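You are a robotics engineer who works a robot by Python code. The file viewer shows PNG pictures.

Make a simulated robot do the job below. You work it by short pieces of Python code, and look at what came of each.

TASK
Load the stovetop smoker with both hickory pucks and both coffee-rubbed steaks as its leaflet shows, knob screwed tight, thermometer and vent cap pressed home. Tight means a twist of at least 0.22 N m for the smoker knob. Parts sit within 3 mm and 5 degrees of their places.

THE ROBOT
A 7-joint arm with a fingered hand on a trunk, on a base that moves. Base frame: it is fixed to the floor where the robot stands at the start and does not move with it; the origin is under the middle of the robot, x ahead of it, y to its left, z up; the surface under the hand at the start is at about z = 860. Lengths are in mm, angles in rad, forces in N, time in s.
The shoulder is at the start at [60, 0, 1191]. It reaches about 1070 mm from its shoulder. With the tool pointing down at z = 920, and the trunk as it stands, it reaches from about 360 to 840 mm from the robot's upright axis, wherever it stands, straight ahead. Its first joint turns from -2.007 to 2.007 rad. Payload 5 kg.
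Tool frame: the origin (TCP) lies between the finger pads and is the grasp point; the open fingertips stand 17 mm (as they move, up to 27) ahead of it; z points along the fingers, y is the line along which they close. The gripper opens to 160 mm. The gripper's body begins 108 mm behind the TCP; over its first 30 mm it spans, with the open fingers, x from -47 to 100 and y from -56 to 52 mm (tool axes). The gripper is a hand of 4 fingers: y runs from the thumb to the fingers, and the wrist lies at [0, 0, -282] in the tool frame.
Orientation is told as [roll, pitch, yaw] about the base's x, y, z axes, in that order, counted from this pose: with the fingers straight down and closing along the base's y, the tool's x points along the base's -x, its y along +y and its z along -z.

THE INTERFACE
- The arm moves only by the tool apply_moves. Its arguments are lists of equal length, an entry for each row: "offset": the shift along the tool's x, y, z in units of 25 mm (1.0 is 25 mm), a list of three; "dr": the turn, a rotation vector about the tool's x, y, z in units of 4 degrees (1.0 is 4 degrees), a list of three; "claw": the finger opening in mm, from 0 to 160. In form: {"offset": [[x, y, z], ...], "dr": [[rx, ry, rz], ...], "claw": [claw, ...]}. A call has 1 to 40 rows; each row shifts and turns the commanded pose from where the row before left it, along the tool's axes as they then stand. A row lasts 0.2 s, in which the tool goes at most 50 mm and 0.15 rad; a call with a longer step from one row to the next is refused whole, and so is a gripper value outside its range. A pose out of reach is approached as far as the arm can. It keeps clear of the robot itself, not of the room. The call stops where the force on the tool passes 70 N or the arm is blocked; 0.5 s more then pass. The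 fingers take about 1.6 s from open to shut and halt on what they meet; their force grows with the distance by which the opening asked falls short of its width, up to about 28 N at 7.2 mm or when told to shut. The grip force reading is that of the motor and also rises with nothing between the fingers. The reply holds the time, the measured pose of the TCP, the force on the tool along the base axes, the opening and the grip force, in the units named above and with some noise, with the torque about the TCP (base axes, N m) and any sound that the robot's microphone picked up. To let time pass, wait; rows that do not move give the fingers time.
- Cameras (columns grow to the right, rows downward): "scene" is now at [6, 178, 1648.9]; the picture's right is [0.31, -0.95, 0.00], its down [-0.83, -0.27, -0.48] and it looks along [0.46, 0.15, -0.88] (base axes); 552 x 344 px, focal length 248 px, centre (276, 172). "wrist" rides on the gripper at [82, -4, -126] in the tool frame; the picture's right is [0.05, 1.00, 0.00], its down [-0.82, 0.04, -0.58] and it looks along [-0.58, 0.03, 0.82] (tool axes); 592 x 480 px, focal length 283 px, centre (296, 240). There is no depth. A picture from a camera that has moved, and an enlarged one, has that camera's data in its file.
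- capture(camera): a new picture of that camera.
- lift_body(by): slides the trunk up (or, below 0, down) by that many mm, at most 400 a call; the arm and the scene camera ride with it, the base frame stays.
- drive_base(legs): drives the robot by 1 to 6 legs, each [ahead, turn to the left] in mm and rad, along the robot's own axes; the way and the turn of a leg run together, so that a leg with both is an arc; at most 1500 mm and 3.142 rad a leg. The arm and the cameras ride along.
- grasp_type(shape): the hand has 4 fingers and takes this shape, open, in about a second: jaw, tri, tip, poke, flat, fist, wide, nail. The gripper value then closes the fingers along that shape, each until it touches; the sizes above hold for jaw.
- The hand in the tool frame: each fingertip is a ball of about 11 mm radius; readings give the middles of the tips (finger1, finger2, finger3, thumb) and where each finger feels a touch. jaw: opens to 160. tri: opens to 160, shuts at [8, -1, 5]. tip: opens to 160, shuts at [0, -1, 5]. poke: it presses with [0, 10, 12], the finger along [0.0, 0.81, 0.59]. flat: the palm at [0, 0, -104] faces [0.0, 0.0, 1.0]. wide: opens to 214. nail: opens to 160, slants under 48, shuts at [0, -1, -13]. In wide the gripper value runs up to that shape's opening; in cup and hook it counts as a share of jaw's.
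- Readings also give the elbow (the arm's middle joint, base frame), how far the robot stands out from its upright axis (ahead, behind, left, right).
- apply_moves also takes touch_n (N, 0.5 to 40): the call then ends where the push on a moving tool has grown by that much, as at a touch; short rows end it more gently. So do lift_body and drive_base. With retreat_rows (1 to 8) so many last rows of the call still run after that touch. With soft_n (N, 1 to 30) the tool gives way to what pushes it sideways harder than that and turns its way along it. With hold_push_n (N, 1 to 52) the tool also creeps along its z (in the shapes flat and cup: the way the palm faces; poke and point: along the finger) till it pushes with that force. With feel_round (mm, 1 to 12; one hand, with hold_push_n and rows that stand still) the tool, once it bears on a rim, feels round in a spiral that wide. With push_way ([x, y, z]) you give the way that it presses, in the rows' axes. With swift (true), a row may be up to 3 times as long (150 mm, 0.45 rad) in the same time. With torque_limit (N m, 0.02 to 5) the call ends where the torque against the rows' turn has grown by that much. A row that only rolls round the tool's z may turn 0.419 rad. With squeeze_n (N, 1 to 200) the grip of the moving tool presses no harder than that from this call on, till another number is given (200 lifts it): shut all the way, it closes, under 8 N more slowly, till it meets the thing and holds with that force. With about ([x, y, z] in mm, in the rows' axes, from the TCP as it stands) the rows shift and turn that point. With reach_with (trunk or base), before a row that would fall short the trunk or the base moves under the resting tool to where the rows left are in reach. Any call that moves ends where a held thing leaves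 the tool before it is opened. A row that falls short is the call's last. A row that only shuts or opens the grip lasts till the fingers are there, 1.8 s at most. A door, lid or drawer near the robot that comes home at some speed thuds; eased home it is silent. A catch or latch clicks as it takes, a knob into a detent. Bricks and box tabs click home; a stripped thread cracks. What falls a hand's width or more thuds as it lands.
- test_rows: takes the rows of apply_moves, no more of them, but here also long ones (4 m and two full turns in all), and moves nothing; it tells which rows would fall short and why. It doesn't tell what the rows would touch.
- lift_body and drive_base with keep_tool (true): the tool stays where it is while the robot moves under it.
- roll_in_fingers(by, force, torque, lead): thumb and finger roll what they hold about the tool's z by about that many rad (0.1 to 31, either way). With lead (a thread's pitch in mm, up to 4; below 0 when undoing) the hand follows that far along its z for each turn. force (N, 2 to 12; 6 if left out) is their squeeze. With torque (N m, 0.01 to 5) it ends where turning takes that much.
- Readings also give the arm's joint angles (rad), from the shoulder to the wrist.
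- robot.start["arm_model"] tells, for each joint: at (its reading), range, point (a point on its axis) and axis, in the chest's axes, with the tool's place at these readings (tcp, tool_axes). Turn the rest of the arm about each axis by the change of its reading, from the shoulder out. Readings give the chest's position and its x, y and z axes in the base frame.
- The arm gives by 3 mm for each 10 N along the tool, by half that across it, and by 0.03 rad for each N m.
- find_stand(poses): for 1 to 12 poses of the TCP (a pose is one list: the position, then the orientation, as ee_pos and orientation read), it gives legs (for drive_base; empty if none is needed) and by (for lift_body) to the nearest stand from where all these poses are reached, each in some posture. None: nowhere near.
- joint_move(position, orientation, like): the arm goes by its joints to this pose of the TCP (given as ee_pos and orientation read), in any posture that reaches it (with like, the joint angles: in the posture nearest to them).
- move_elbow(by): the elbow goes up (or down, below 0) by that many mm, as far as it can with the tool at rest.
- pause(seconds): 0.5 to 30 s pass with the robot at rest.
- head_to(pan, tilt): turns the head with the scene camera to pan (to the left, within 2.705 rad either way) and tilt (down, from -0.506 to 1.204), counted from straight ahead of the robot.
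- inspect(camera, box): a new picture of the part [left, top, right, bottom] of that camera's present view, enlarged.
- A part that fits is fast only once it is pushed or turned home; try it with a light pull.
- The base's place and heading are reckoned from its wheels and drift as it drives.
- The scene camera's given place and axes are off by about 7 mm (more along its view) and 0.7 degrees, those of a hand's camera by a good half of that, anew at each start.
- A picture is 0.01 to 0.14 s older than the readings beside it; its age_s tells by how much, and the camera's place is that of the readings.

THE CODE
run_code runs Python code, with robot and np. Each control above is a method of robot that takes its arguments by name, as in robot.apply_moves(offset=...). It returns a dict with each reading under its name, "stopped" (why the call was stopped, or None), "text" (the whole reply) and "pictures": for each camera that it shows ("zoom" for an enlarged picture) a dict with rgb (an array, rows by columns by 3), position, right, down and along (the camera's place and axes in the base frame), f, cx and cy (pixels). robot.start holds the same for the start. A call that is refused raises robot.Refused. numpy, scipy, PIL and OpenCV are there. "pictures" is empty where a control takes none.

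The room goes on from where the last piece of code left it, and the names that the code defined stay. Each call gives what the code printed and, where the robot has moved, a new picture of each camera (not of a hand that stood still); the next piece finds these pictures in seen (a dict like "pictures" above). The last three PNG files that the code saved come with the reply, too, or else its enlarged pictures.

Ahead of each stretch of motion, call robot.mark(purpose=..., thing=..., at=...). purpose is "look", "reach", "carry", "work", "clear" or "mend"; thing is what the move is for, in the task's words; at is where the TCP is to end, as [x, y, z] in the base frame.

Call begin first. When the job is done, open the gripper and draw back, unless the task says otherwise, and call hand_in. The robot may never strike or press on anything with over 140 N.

Request:
begin()

```text
The code runs in /workdir/runs/start0.
time: 0.0
ee_pos: [418.7, 350.3, 1269.9]
orientation: [0.001, 0.0, 0.0]
ft_force: [1.3, -0.1, -0.2]
torque: [0.01, -0.02, -0.02]
grip_width: 160.1
finger_force: 0.0
shape: jaw
fingertips: [[29.9, 90.5, 6.4], [0.0, 89.9, 6.8], [-29.5, 90.2, 6.7], [-0.3, -92.0, 3.7]]
joint angles: [-0.276, 0.201, 0.586, 1.532, -0.642, 1.733, -1.236]
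elbow: [160.8, 50.7, 1563.9]
trunk travel left (down, up): [-800.0, 190.0]
robot x, y, heading: [-3.6, 1.2, -0.003]
stands out: [477.0, 302.0, 452.0, 345.0]
chest position: [-0.1, 0.5, 1190.6]
chest axes: [[1.0, 0.0, 0.0], [0.0, 1.0, -0.0002], [0.0, 0.0002, 1.0]]
head pan, tilt: [0.311, 1.066]
at 0 s; pictures: scene, wrist
```

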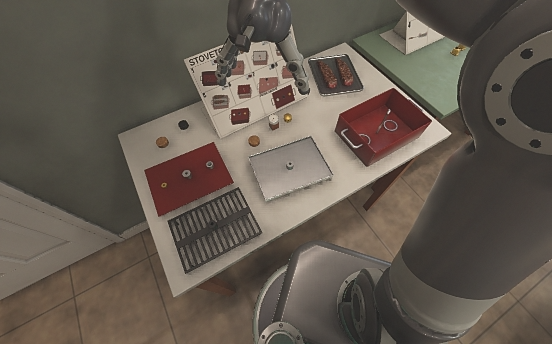

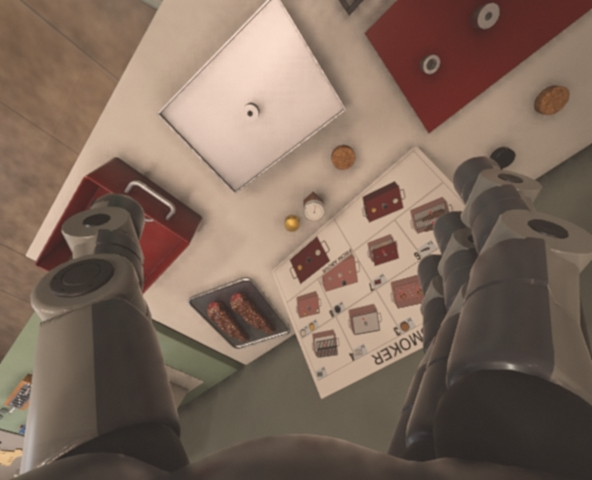

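```python
from PIL import Image
import cv2
print(robot.start.keys())
print(robot.start['arm_model'])
for k,p in robot.start['pictures'].items():
    print(k,{a:b for a,b in p.items() if a!='rgb'})
def save(p,name,scale=1):
    im=Image.fromarray(p['rgb'] if isinstance(p,dict) else p)
    if scale!=1: im=im.resize((int(im.width*scale),int(im.height*scale)),Image.LANCZOS)
    im.save(name)
r=robot.inspect(camera='wrist',box=[265,140,465,400]); print(r['text']); z=r['pictures']['zoom']; print(z['rgb'].shape)
save(np.rot90(z['rgb'],2).copy(),'a.png',1.5)
r=robot.inspect(camera='scene',box=[180,35,320,145]); z=r['pictures']['zoom']; save(z,'b.png',1.5)
```

```text
dict_keys(['stopped', 'text', 'time', 'ee_pos', 'orientation', 'ft_force', 'torque', 'grip_width', 'finger_force', 'shape', 'fingertips', 'joint angles', 'elbow', 'trunk travel left (down, up)', 'robot x, y, heading', 'stands out', 'chest position', 'chest axes', 'head pan, tilt', 'pictures', 'arm_model'])
{'at': [-0.27489, 0.20089, 0.5873, 1.53275, -0.6428, 1.73241, -1.23552], 'range': [[-1.95477, 1.95477], [-0.31416, 2.70526], [-2.56563, 2.56563], [0.03491, 2.56563], [-2.86234, 2.86234], [-2.86234, 2.86234], [-3.00197, 3.00197]], 'point': [[60.0, -0.2, -99.9], [60.0, -0.2, 0.1], [82.2, 6.1, 113.8], [159.3, 50.5, 372.6], [246.7, 146.7, 395.4], [418.2, 348.8, 361.1], [418.2, 348.9, 291.1]], 'axis': [[0.0, 0.0002, -1.0], [-0.2715, 0.9624, 0.0001], [0.192, 0.054, 0.9799], [-0.7485, 0.6538, 0.1106], [0.6415, 0.7563, -0.1285], [-0.285, 0.8183, -0.4992], [0.0001, 0.0012, -1.0]], 'slides': [False, False, False, False, False, False, False], 'tcp': [418.2, 349.2, 79.3], 'tool_axes': [[-1.0, -0.0002, -0.0001], [-0.0002, 1.0, 0.0012], [0.0001, 0.0012, -1.0]]}
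scene {'position': array([   6. ,  178. , 1648.9]), 'right': array([ 3.065e-01, -9.519e-01,  1.000e-04]), 'down': array([-0.8334, -0.2684, -0.4832]), 'along': array([ 0.4599,  0.148 , -0.8755]), 'f': 248.5, 'cx': 276.0, 'cy': 172.0, 'age_s': 0.049}
wrist {'position': array([ 336. ,  346. , 1394.9]), 'right': array([-5.260e-02,  9.987e-01,  3.000e-04]), 'down': array([0.8151, 0.0428, 0.5777]), 'along': array([ 0.5769,  0.0307, -0.8162]), 'f': 283.0, 'cx': 296.0, 'cy': 240.0, 'age_s': 0.034}
1.85 times; it has an f, cx and cy of its own
(480, 592, 3)
at 0 s; pictures: a.png, b.png
```

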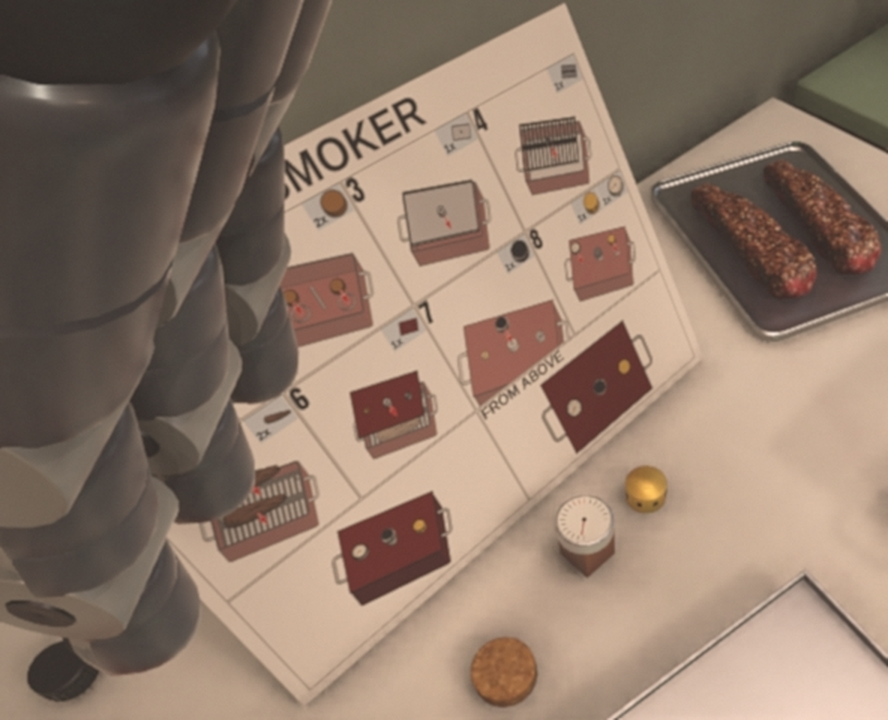

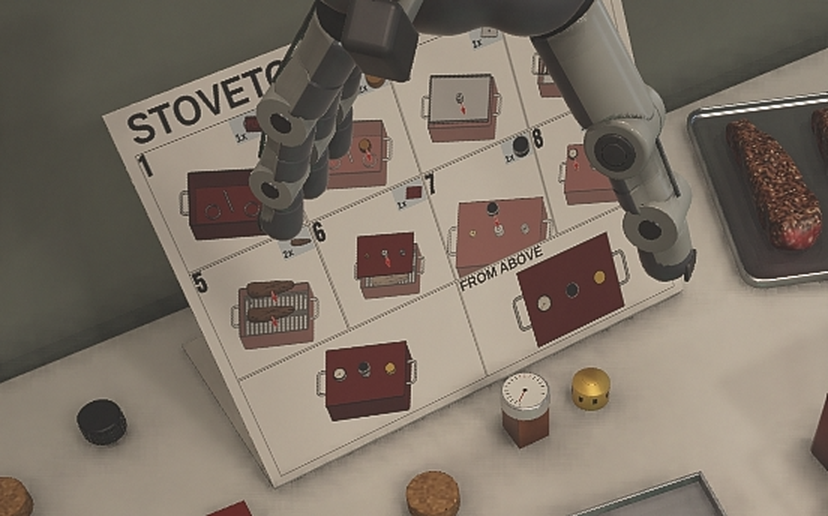

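```python
def zoom(cam,box):
    return robot.inspect(camera=cam,box=list(box))['pictures']['zoom']
z=zoom('wrist',[350,250,440,330]); a=np.rot90(z['rgb'],2)
z=zoom('wrist',[290,290,390,370]); b=np.rot90(z['rgb'],2)
z=zoom('wrist',[360,175,460,265]); c=np.rot90(z['rgb'],2)
z=zoom('wrist',[280,230,380,320]); d=np.rot90(z['rgb'],2)
save(np.vstack([np.hstack([a,b]),np.hstack([c,d])]),'a.png',1.3)
a=zoom('scene',[195,55,250,95])['rgb'];b=zoom('scene',[205,78,265,118])['rgb'];c=zoom('scene',[250,55,305,95])['rgb'];d=zoom('scene',[230,80,300,125])['rgb']
save(np.vstack([np.hstack([a,b]),np.hstack([c,d])]),'b.png',1.4)
```

```text
at 0 s; pictures: a.png, b.png
```

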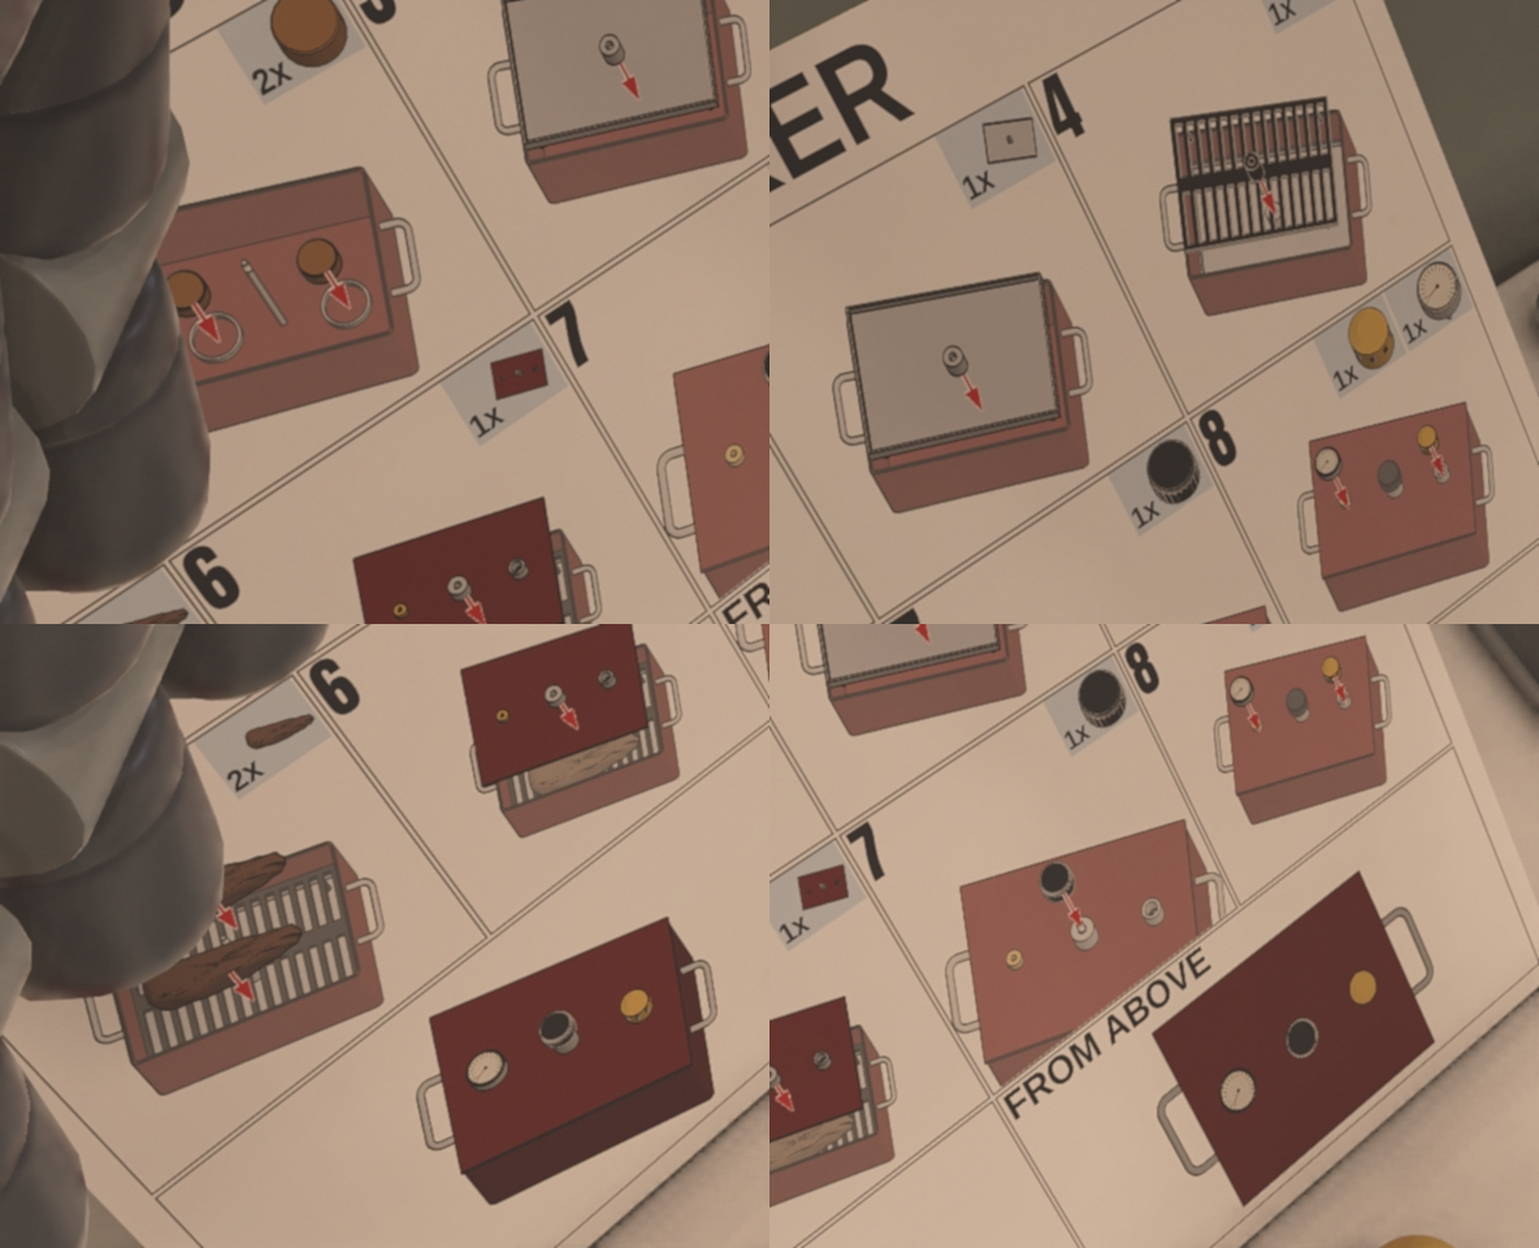

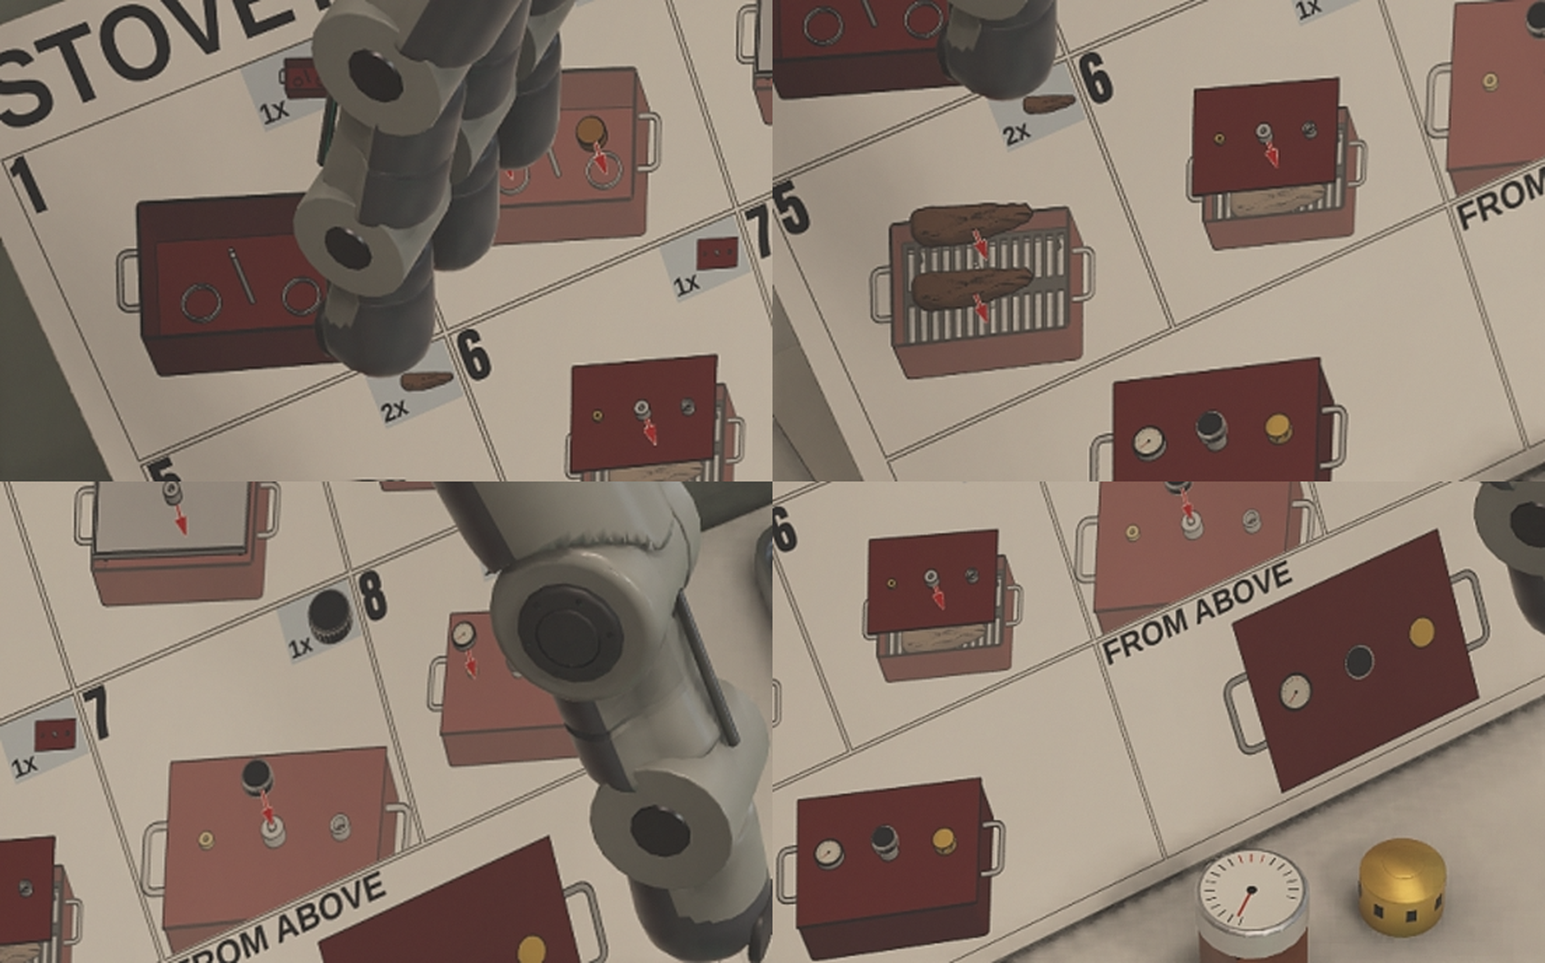

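```python
Z={}
Z['s_base']=zoom('scene',[325,80,445,175]);Z['s_tray']=zoom('scene',[240,125,345,210]);Z['s_lid']=zoom('scene',[135,135,245,220]);Z['s_rack']=zoom('scene',[160,180,270,280])
Z['s_steak']=zoom('scene',[300,48,372,102]);Z['s_small']=zoom('scene',[240,105,300,152]);Z['s_small2']=zoom('scene',[148,112,200,155])
save(np.vstack([np.hstack([Z['s_base']['rgb'],Z['s_tray']['rgb']]),np.hstack([Z['s_lid']['rgb'],Z['s_rack']['rgb']])]),'a.png',1.5)
save(np.vstack([np.hstack([Z['s_steak']['rgb'],Z['s_small']['rgb']]),np.hstack([Z['s_small2']['rgb'],Z['s_small2']['rgb']*0])]),'b.png',1.5)
for k,p in Z.items(): print(k,{a:b for a,b in p.items() if a!='rgb'},p['rgb'].shape)
```

```text
s_base {'position': array([   6. ,  178. , 1648.9]), 'right': array([ 3.065e-01, -9.519e-01,  1.000e-04]), 'down': array([-0.8334, -0.2684, -0.4832]), 'along': array([ 0.4599,  0.148 , -0.8755]), 'f': 899.8, 'cx': -118.7, 'cy': 333.1, 'age_s': 0.049} (344, 552, 3)
s_tray {'position': array([   6. ,  178. , 1648.9]), 'right': array([ 3.065e-01, -9.519e-01,  1.000e-04]), 'down': array([-0.8334, -0.2684, -0.4832]), 'along': array([ 0.4599,  0.148 , -0.8755]), 'f': 1005.7, 'cx': 209.2, 'cy': 190.2, 'age_s': 0.049} (344, 552, 3)
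s_lid {'position': array([   6. ,  178. , 1648.9]), 'right': array([ 3.065e-01, -9.519e-01,  1.000e-04]), 'down': array([-0.8334, -0.2684, -0.4832]), 'along': array([ 0.4599,  0.148 , -0.8755]), 'f': 1005.7, 'cx': 624.0, 'cy': 149.7, 'age_s': 0.049} (344, 552, 3)
s_rack {'position': array([   6. ,  178. , 1648.9]), 'right': array([ 3.065e-01, -9.519e-01,  1.000e-04]), 'down': array([-0.8334, -0.2684, -0.4832]), 'along': array([ 0.4599,  0.148 , -0.8755]), 'f': 854.8, 'cx': 485.8, 'cy': -27.5, 'age_s': 0.049} (344, 552, 3)
s_steak {'position': array([   6. ,  178. , 1648.9]), 'right': array([ 3.065e-01, -9.519e-01,  1.000e-04]), 'down': array([-0.8334, -0.2684, -0.4832]), 'along': array([ 0.4599,  0.148 , -0.8755]), 'f': 1583.0, 'cx': -106.2, 'cy': 789.9, 'age_s': 0.049} (344, 552, 3)
s_small {'position': array([   6. ,  178. , 1648.9]), 'right': array([ 3.065e-01, -9.519e-01,  1.000e-04]), 'down': array([-0.8334, -0.2684, -0.4832]), 'along': array([ 0.4599,  0.148 , -0.8755]), 'f': 1818.8, 'cx': 319.9, 'cy': 490.4, 'age_s': 0.049} (344, 552, 3)
s_small2 {'position': array([   6. ,  178. , 1648.9]), 'right': array([ 3.065e-01, -9.519e-01,  1.000e-04]), 'down': array([-0.8334, -0.2684, -0.4832]), 'along': array([ 0.4599,  0.148 , -0.8755]), 'f': 1988.0, 'cx': 1092.0, 'cy': 480.0, 'age_s': 0.049} (344, 552, 3)
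at 0 s; pictures: a.png, b.png
```

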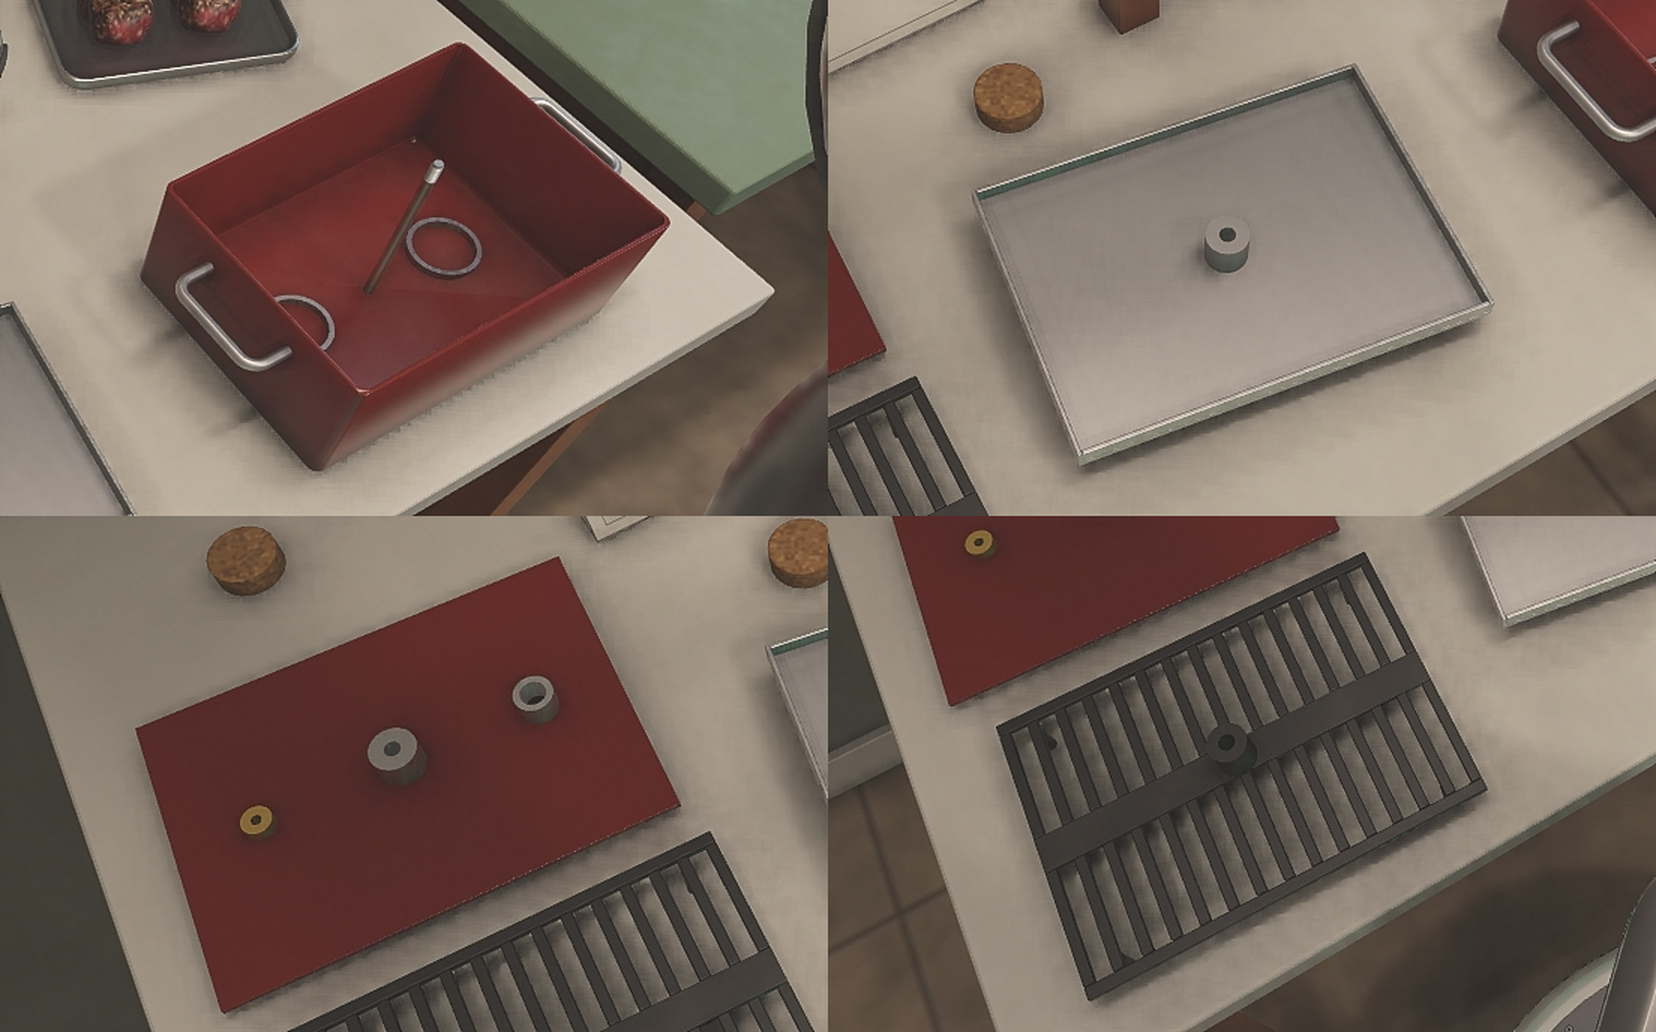

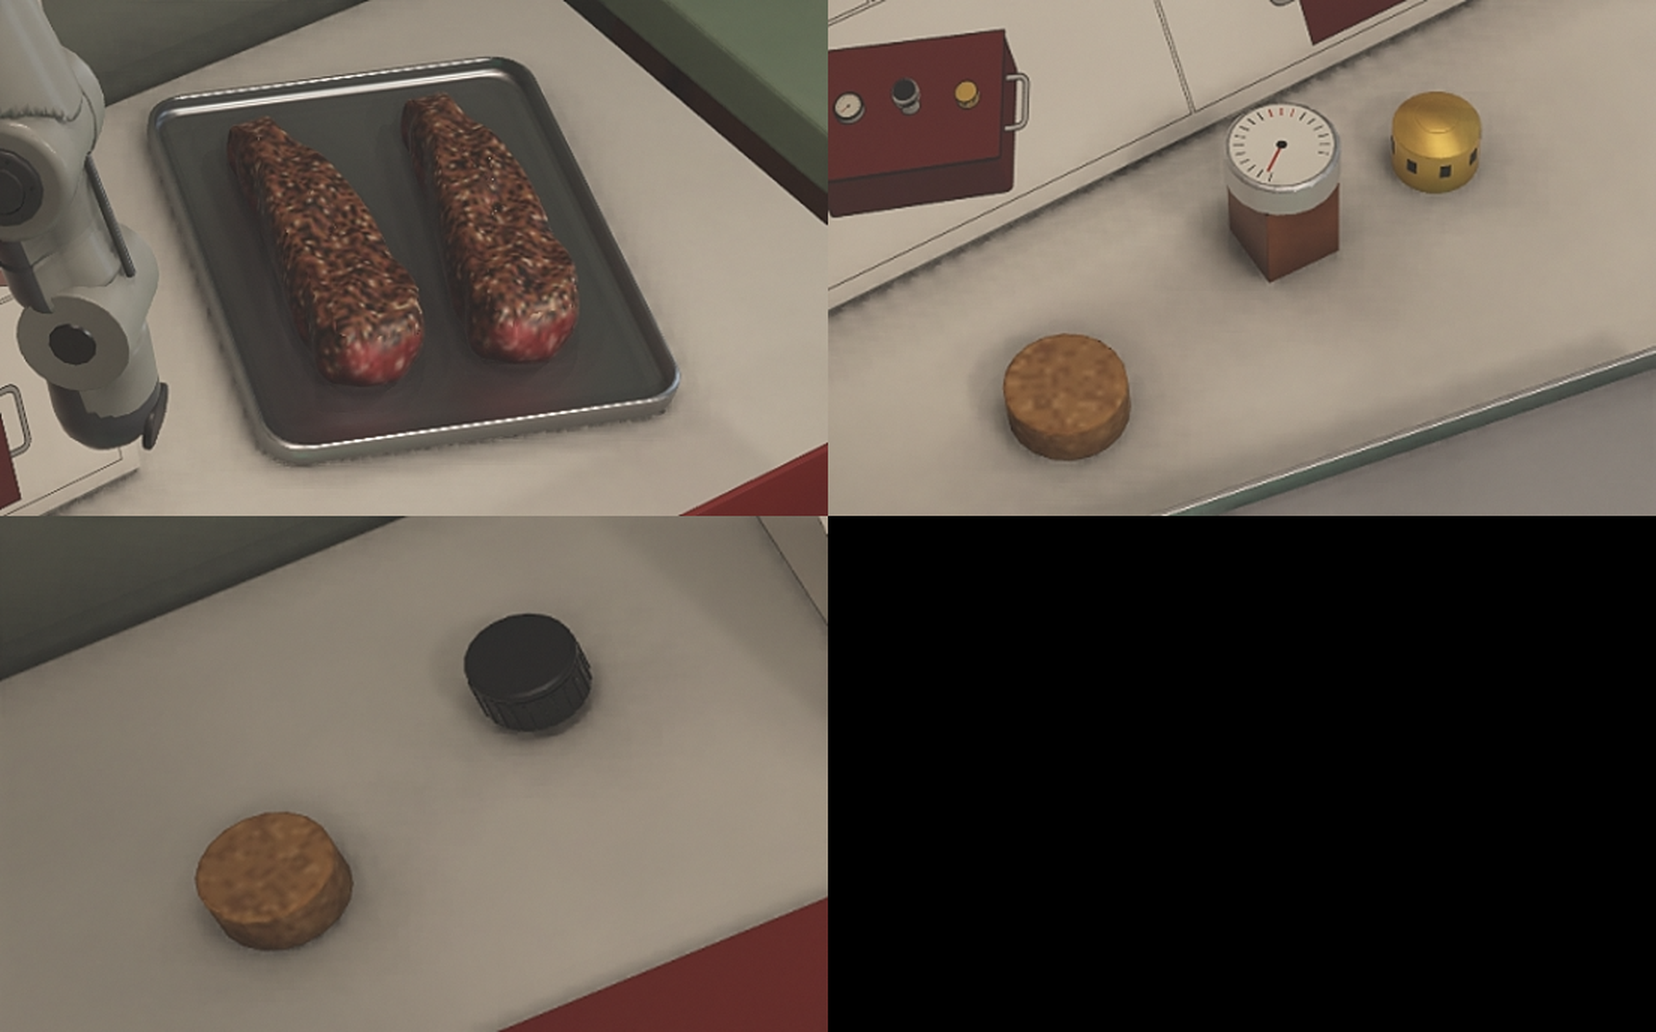

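```python
Z['w_base']=zoom('wrist',[25,145,215,300]);Z['w_tray']=zoom('wrist',[150,0,360,200]);Z['w_lid']=zoom('wrist',[360,0,592,180]);Z['w_small']=zoom('wrist',[270,135,370,240]);Z['w_steak']=zoom('wrist',[180,265,300,360]);Z['w_small2']=zoom('wrist',[470,70,585,180])
save(np.vstack([np.hstack([Z['w_base']['rgb'],Z['w_tray']['rgb']]),np.hstack([Z['w_lid']['rgb'],Z['w_small']['rgb']])]),'a.png',1.5)
save(np.hstack([Z['w_steak']['rgb'],Z['w_small2']['rgb']]),'b.png',1.5)
def ray(p,u,v):
    d=p['along']+p['right']*(u-p['cx'])/p['f']+p['down']*(v-p['cy'])/p['f']
    return np.array(p['position'],float),d/np.linalg.norm(d)
def onz(p,u,v,z):
    o,d=ray(p,u,v); return o+d*(z-o[2])/d[2]
def proj(p,X):
    X=np.asarray(X,float)-p['position']
    return np.stack([p['cx']+p['f']*(X@p['right'])/(X@p['along']),p['cy']+p['f']*(X@p['down'])/(X@p['along'])],-1)
def tri(*obs):
    A=np.zeros((3,3));b=np.zeros(3);rs=[]
    for p,u,v in obs:
        o,d=ray(p,u,v);M=np.eye(3)-np.outer(d,d);A+=M;b+=M@o;rs.append((o,M))
    X=np.linalg.solve(A,b)
    return X,[round(float(np.linalg.norm(M@(X-o))),2) for o,M in rs]
np.set_printoptions(precision=2,suppress=True,linewidth=160)
```

```text
at 0 s; pictures: a.png, b.png
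```

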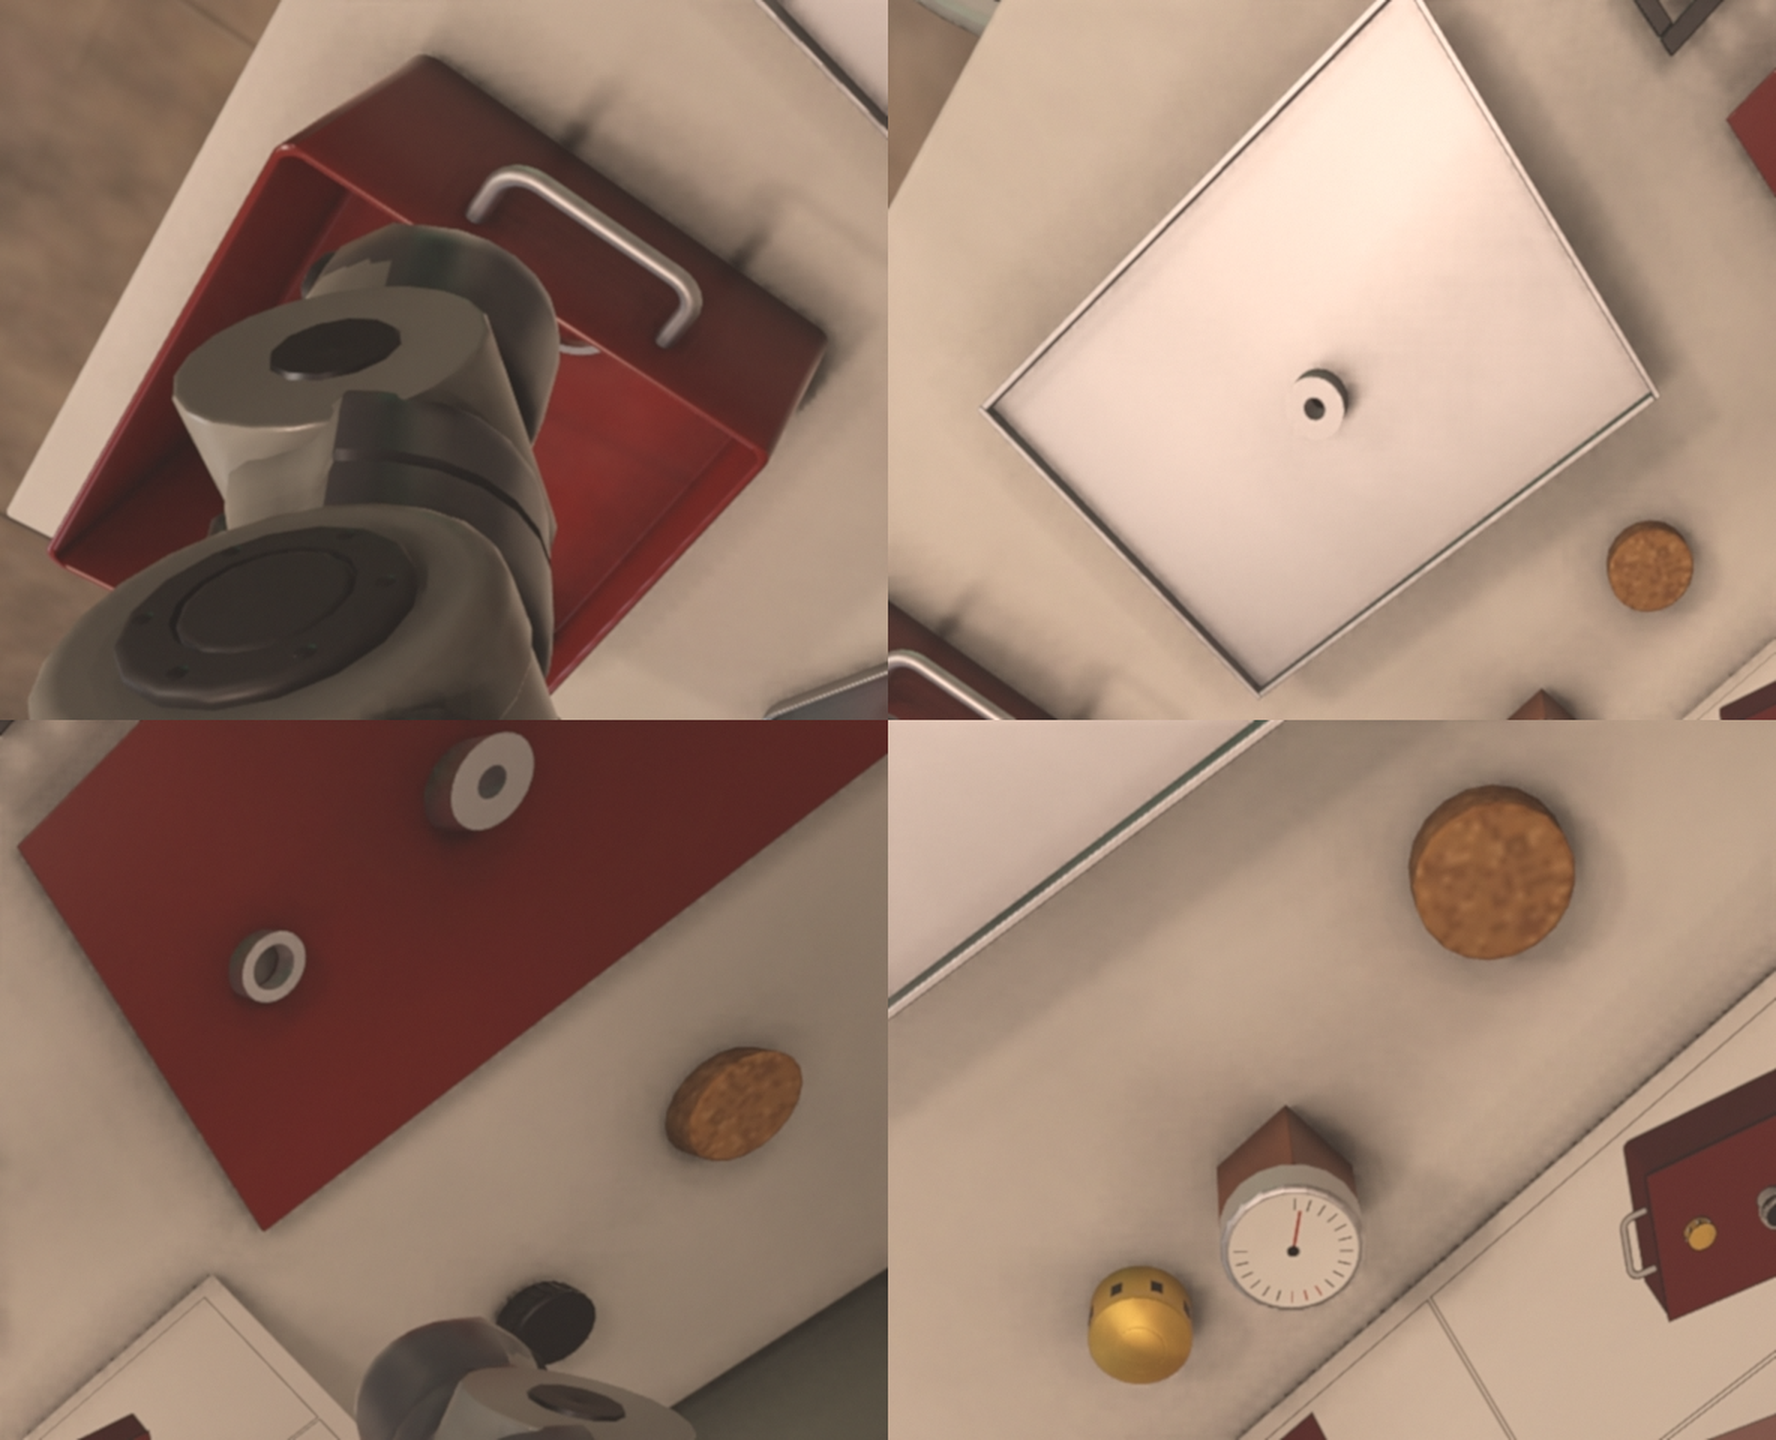

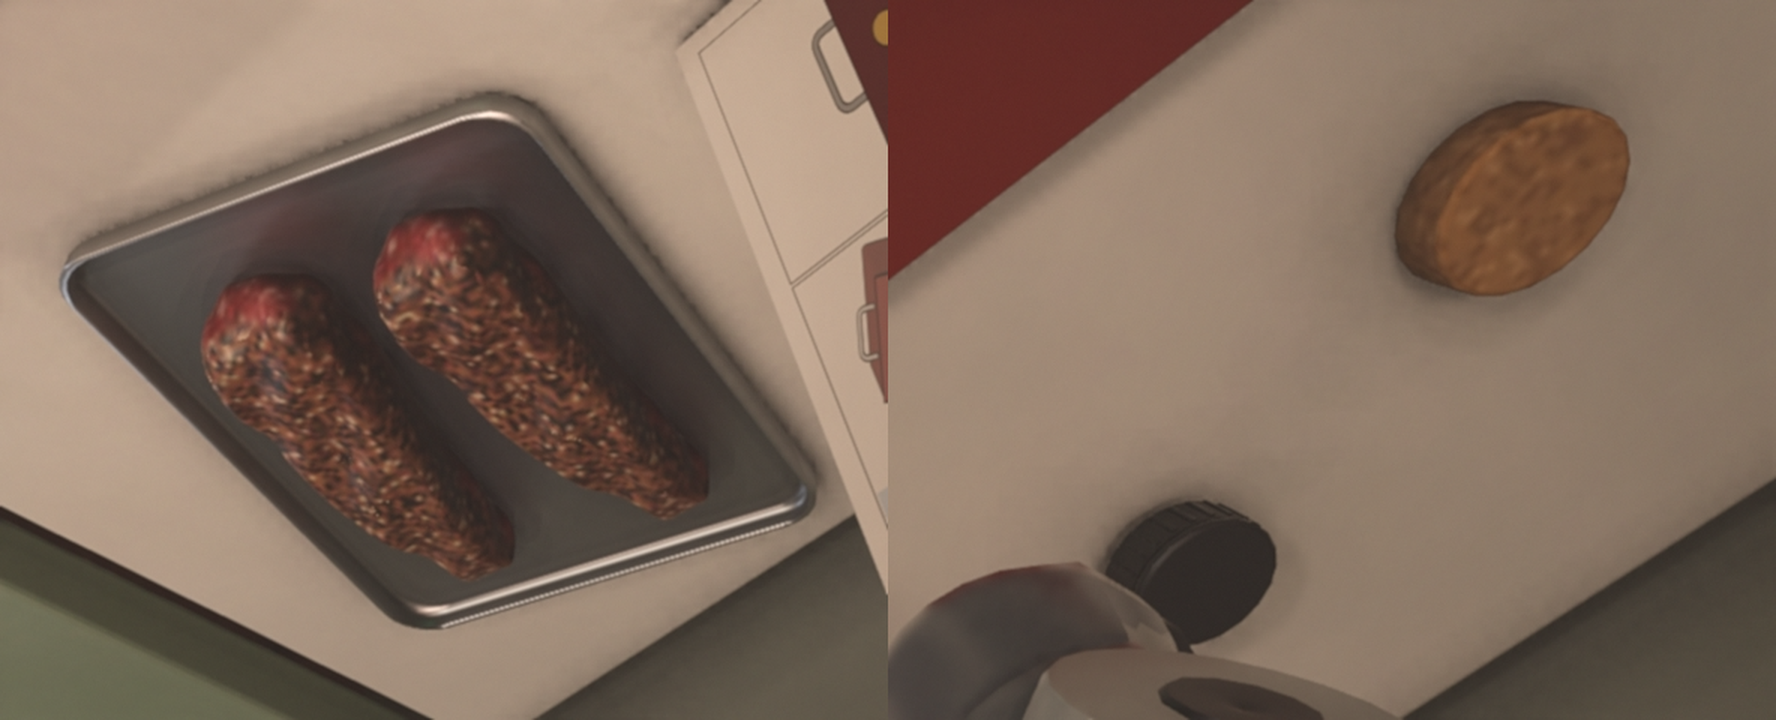

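```python
def S(n,u,v): return (Z[n],(u%828)/1.5,(v%516)/1.5)
def W(n,u,v): return (Z[n],(u%888)/1.5,(v%720)/1.5)
F={
'tray hole':(S('s_tray',1227,234),W('w_tray',1314,408)),
'tray c far-left':(S('s_tray',974,191),W('w_tray',1657,396)),
'tray c far-right':(S('s_tray',1355,66),W('w_tray',1259,695)),
'tray c near-right':(S('s_tray',1493,301),W('w_tray',981,409)),
'lid hub':(S('s_lid',392,748),W('w_lid',492,781)),
'lid vent':(S('s_lid',533,692),W('w_lid',274,966)),
'lid c far-right':(S('s_lid',559,558),W('w_lid',264,1230)),
'lid c near-right':(S('s_lid',681,804),W('w_lid',18,847)),
'puck1':(S('s_small',1066,383),W('w_small',1494,882)),
'therm':(S('s_small',1281,145),W('w_small',1293,1251)),
'therm block':(S('s_small',1271,281),W('w_small',1286,1106)),
'cap':(S('s_small',1437,120),W('w_small',1140,1343)),
'puck2':(S('s_small2',267,867),W('w_small2',1533,200)),
'knob':(S('s_small2',524,654),W('w_small2',1211,582)),
'base top near-left':(S('s_base',362,394),W('w_base',282,150)),
'base top far-left':(S('s_base',170,186),W('w_base',765,459)),
'base top near-right':(S('s_base',668,224),W('w_base',52,553)),
'base bot near-left':(S('s_base',318,470),W('w_base',428,55)),
'base bot far-left':(S('s_base',141,277),W('w_base',826,338)),
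'table near-right':(S('s_base',774,291),W('w_base',6,513)),
'rack far-right':(S('s_rack',1366,553),W('w_tray',1672,53)),
}
for k,o in F.items():
    X,e=tri(*o); print(k,X,e)
```

```text
tray hole [440.28 272.21 904.12] [5.91, 5.91]
tray c far-left [426.6  423.94 901.27] [6.84, 6.84]
tray c far-right [598.66 232.07 876.77] [6.18, 6.18]
tray c near-right [452.84 115.87 887.53] [5.71, 5.71]
lid hub [296.94 596.37 911.1 ] [5.8, 5.8]
lid vent [355.8  539.86 906.3 ] [6.4, 6.4]
lid c far-right [455.03 573.2  892.61] [7.13, 7.13]
lid c near-right [324.86 440.14 879.8 ] [6.63, 6.63]
puck1 [512.85 436.55 882.39] [7.26, 7.26]
therm [621.6  392.68 898.43] [6.6, 6.6]
therm block [597.18 389.89 852.29] [7.35, 7.35]
cap [681.23 350.42 860.43] [6.75, 6.75]
puck2 [390.73 745.   910.6 ] [5.58, 5.58]
knob [479.03 699.58 926.91] [6.39, 6.39]
base top near-left [544.07   2.51 949.17] [2.66, 2.66]
base top far-left [686.28 146.71 934.93] [3.93, 3.93]
base top near-right [ 749.61 -178.68  942.32] [3.02, 3.02]
base bot near-left [546.34   0.51 849.03] [5.9, 5.9]
base bot far-left [683.03 146.93 838.43] [4.51, 4.51]
table near-right [ 813.14 -305.94  841.75] [3.04, 3.04]
rack far-right [306.3  411.74 896.86] [6.83, 6.83]
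at 0 s; pictures: none, as the robot has not moved
```

```python
r=robot.capture(camera='scene'); print(r['text']); print([k for k in r])
for i in range(4):
    r=robot.capture(camera='wrist'); p=r['pictures']['wrist']; print(p['position'],p['along']*1000,p['right']*1000,r.get('ee_pos'))
p=robot.capture(camera='scene')['pictures']['scene']
save(p,'a.png',3)
for n,(u,v) in {'t_nl':(174,296),'t_fl':(118,134),'t_fr':(347,43),'t_nr':(451,133)}.items(): print(n,onz(p,u,v,860))
for k,o in F.items():
    print(k,onz(*o[0],860),onz(*o[1],860))
```

```text
taken
['stopped', 'text', 'taken', 'pictures']
[ 336.   346.  1394.9] [ 576.9   30.7 -816.2] [-52.6 998.7   0.3] None
[ 336.   346.  1394.9] [ 576.9   30.7 -816.2] [-52.6 998.7   0.3] None
[ 336.   346.  1394.9] [ 576.9   30.7 -816.2] [-52.6 998.7   0.3] None
[ 336.   346.  1394.9] [ 576.9   30.7 -816.2] [-52.6 998.7   0.3] None
t_nl [-51.77 463.98 860.  ]
t_fl [392.21 959.62 860.  ]
t_fr [1243.85  197.4   860.  ]
t_nr [ 801.75 -295.81  860.  ]
tray hole [470.26 272.92 860.  ] [445.83 270.97 860.  ]
tray c far-left [452.01 430.6  860.  ] [431.64 437.46 860.  ]
tray c far-right [617.7  229.42 860.  ] [601.72 233.04 860.  ]
tray c near-right [474.21 109.55 860.  ] [454.83 108.45 860.  ]
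lid hub [316.25 618.26 860.  ] [292.24 630.06 860.  ]
lid vent [377.38 554.97 860.  ] [356.77 565.72 860.  ]
lid c far-right [473.47 581.95 860.  ] [462.62 596.27 860.  ]
lid c near-right [334.51 440.09 860.  ] [322.4  450.47 860.  ]
puck1 [530.38 437.14 860.  ] [517.71 447.53 860.  ]
therm [658.18 398.5  860.  ] [638.95 401.88 860.  ]
therm block [596.08 382.01 860.  ] [589.2  395.27 860.  ]
cap [687.85 346.29 860.  ] [675.84 355.14 860.  ]
puck2 [414.22 776.48 860.  ] [397.82 794.64 860.  ]
knob [519.04 739.45 860.  ] [501.91 759.28 860.  ]
base top near-left [616.08 -21.54 860.  ] [582.65 -63.39 860.  ]
base top far-left [763.29 141.72 860.  ] [738.06 117.18 860.  ]
base top near-right [ 841.09 -222.04  860.  ] [ 820.12 -270.47  860.  ]
base bot near-left [544.97  -0.74 860.  ] [537.11  12.4  860.  ]
base bot far-left [670.05 145.54 860.  ] [665.18 157.62 860.  ]
table near-right [ 799.04 -296.84  860.  ] [ 793.63 -281.35  860.  ]
rack far-right [322.83 416.15 860.  ] [301.71 423.64 860.  ]
at 0 s; pictures: a.png
```

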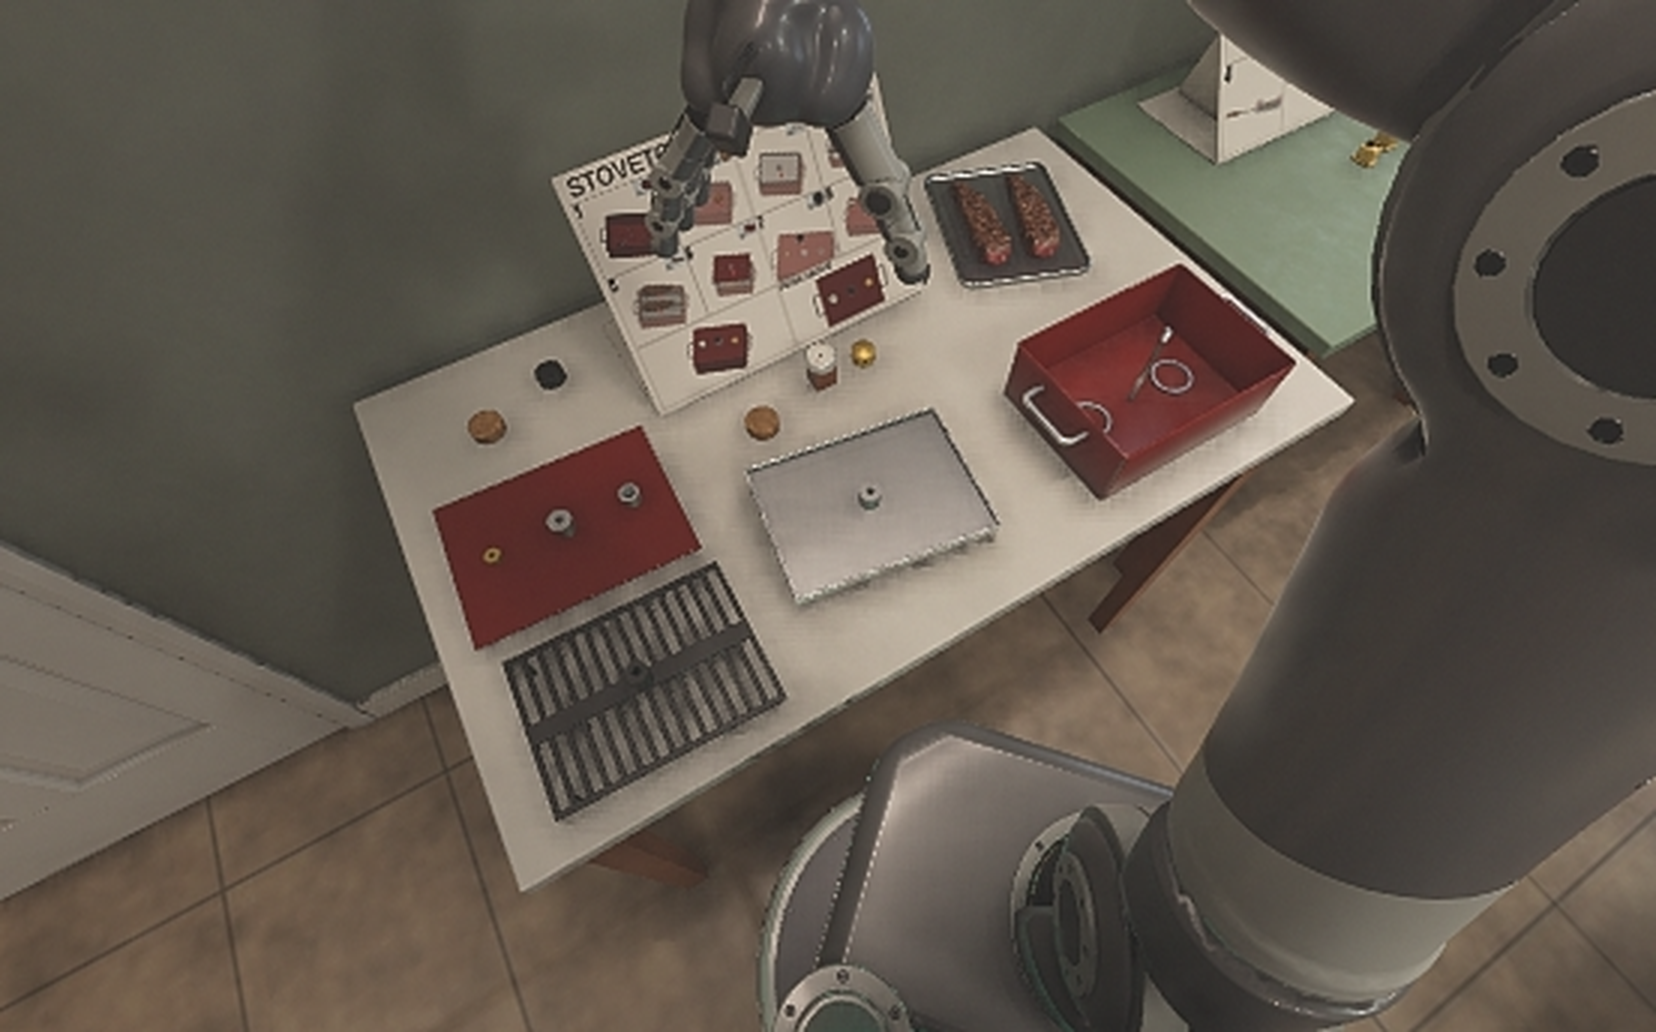

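```python
from scipy.optimize import least_squares
from scipy.spatial.transform import Rotation as Rot
def corr(p,c):
    # c: translation (cam frame, mm) and rotvec (cam frame, rad)
    R=np.stack([p['right'],p['down'],p['along']],1); U,_,Vt=np.linalg.svd(R); R=U@Vt
    q=dict(p); q['position']=np.asarray(p['position'],float)+R@c[:3]
    R2=R@Rot.from_rotvec(c[3:6]).as_matrix(); q['right'],q['down'],q['along']=R2.T
    return q
Z['s_tnl']=zoom('scene',[150,275,210,312]);Z['s_tfl']=zoom('scene',[95,115,155,152]);Z['s_tfr']=zoom('scene',[320,25,380,62]);Z['s_tnr']=zoom('scene',[410,112,470,150])
save(np.vstack([np.hstack([Z['s_tnl']['rgb'],Z['s_tfl']['rgb']]),np.hstack([Z['s_tfr']['rgb'],Z['s_tnr']['rgb']])]),'a.png',1.5)
Z['s_rod']=zoom('scene',[360,105,410,148]); Z['s_rackhub']=zoom('scene',[190,205,240,240]); Z['s_trayhub']=zoom('scene',[265,150,315,182]); Z['s_lidhub']=zoom('scene',[158,155,218,192])
save(np.vstack([np.hstack([Z['s_rod']['rgb'],Z['s_rackhub']['rgb']]),np.hstack([Z['s_trayhub']['rgb'],Z['s_lidhub']['rgb']])]),'b.png',1.5)
yaw=0.84
poses=[[405,770,875,0,0,yaw+.4],[508,735,875,0,0,yaw+.3],[165,440,900,0,0,yaw],[445,272,900,0,0,yaw],[715,-20,880,0,0,yaw],[715,-20,1050,0,0,yaw],[990,100,880,0,0,0.6]]
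print(robot.find_stand(poses=poses)['text'])
```

```text
legs: [[0.0, 0.244], [309.2, 0.0], [0.0, 0.279]]
by: -300.0
at 0 s; pictures: scene, wrist, a.png, b.png
```

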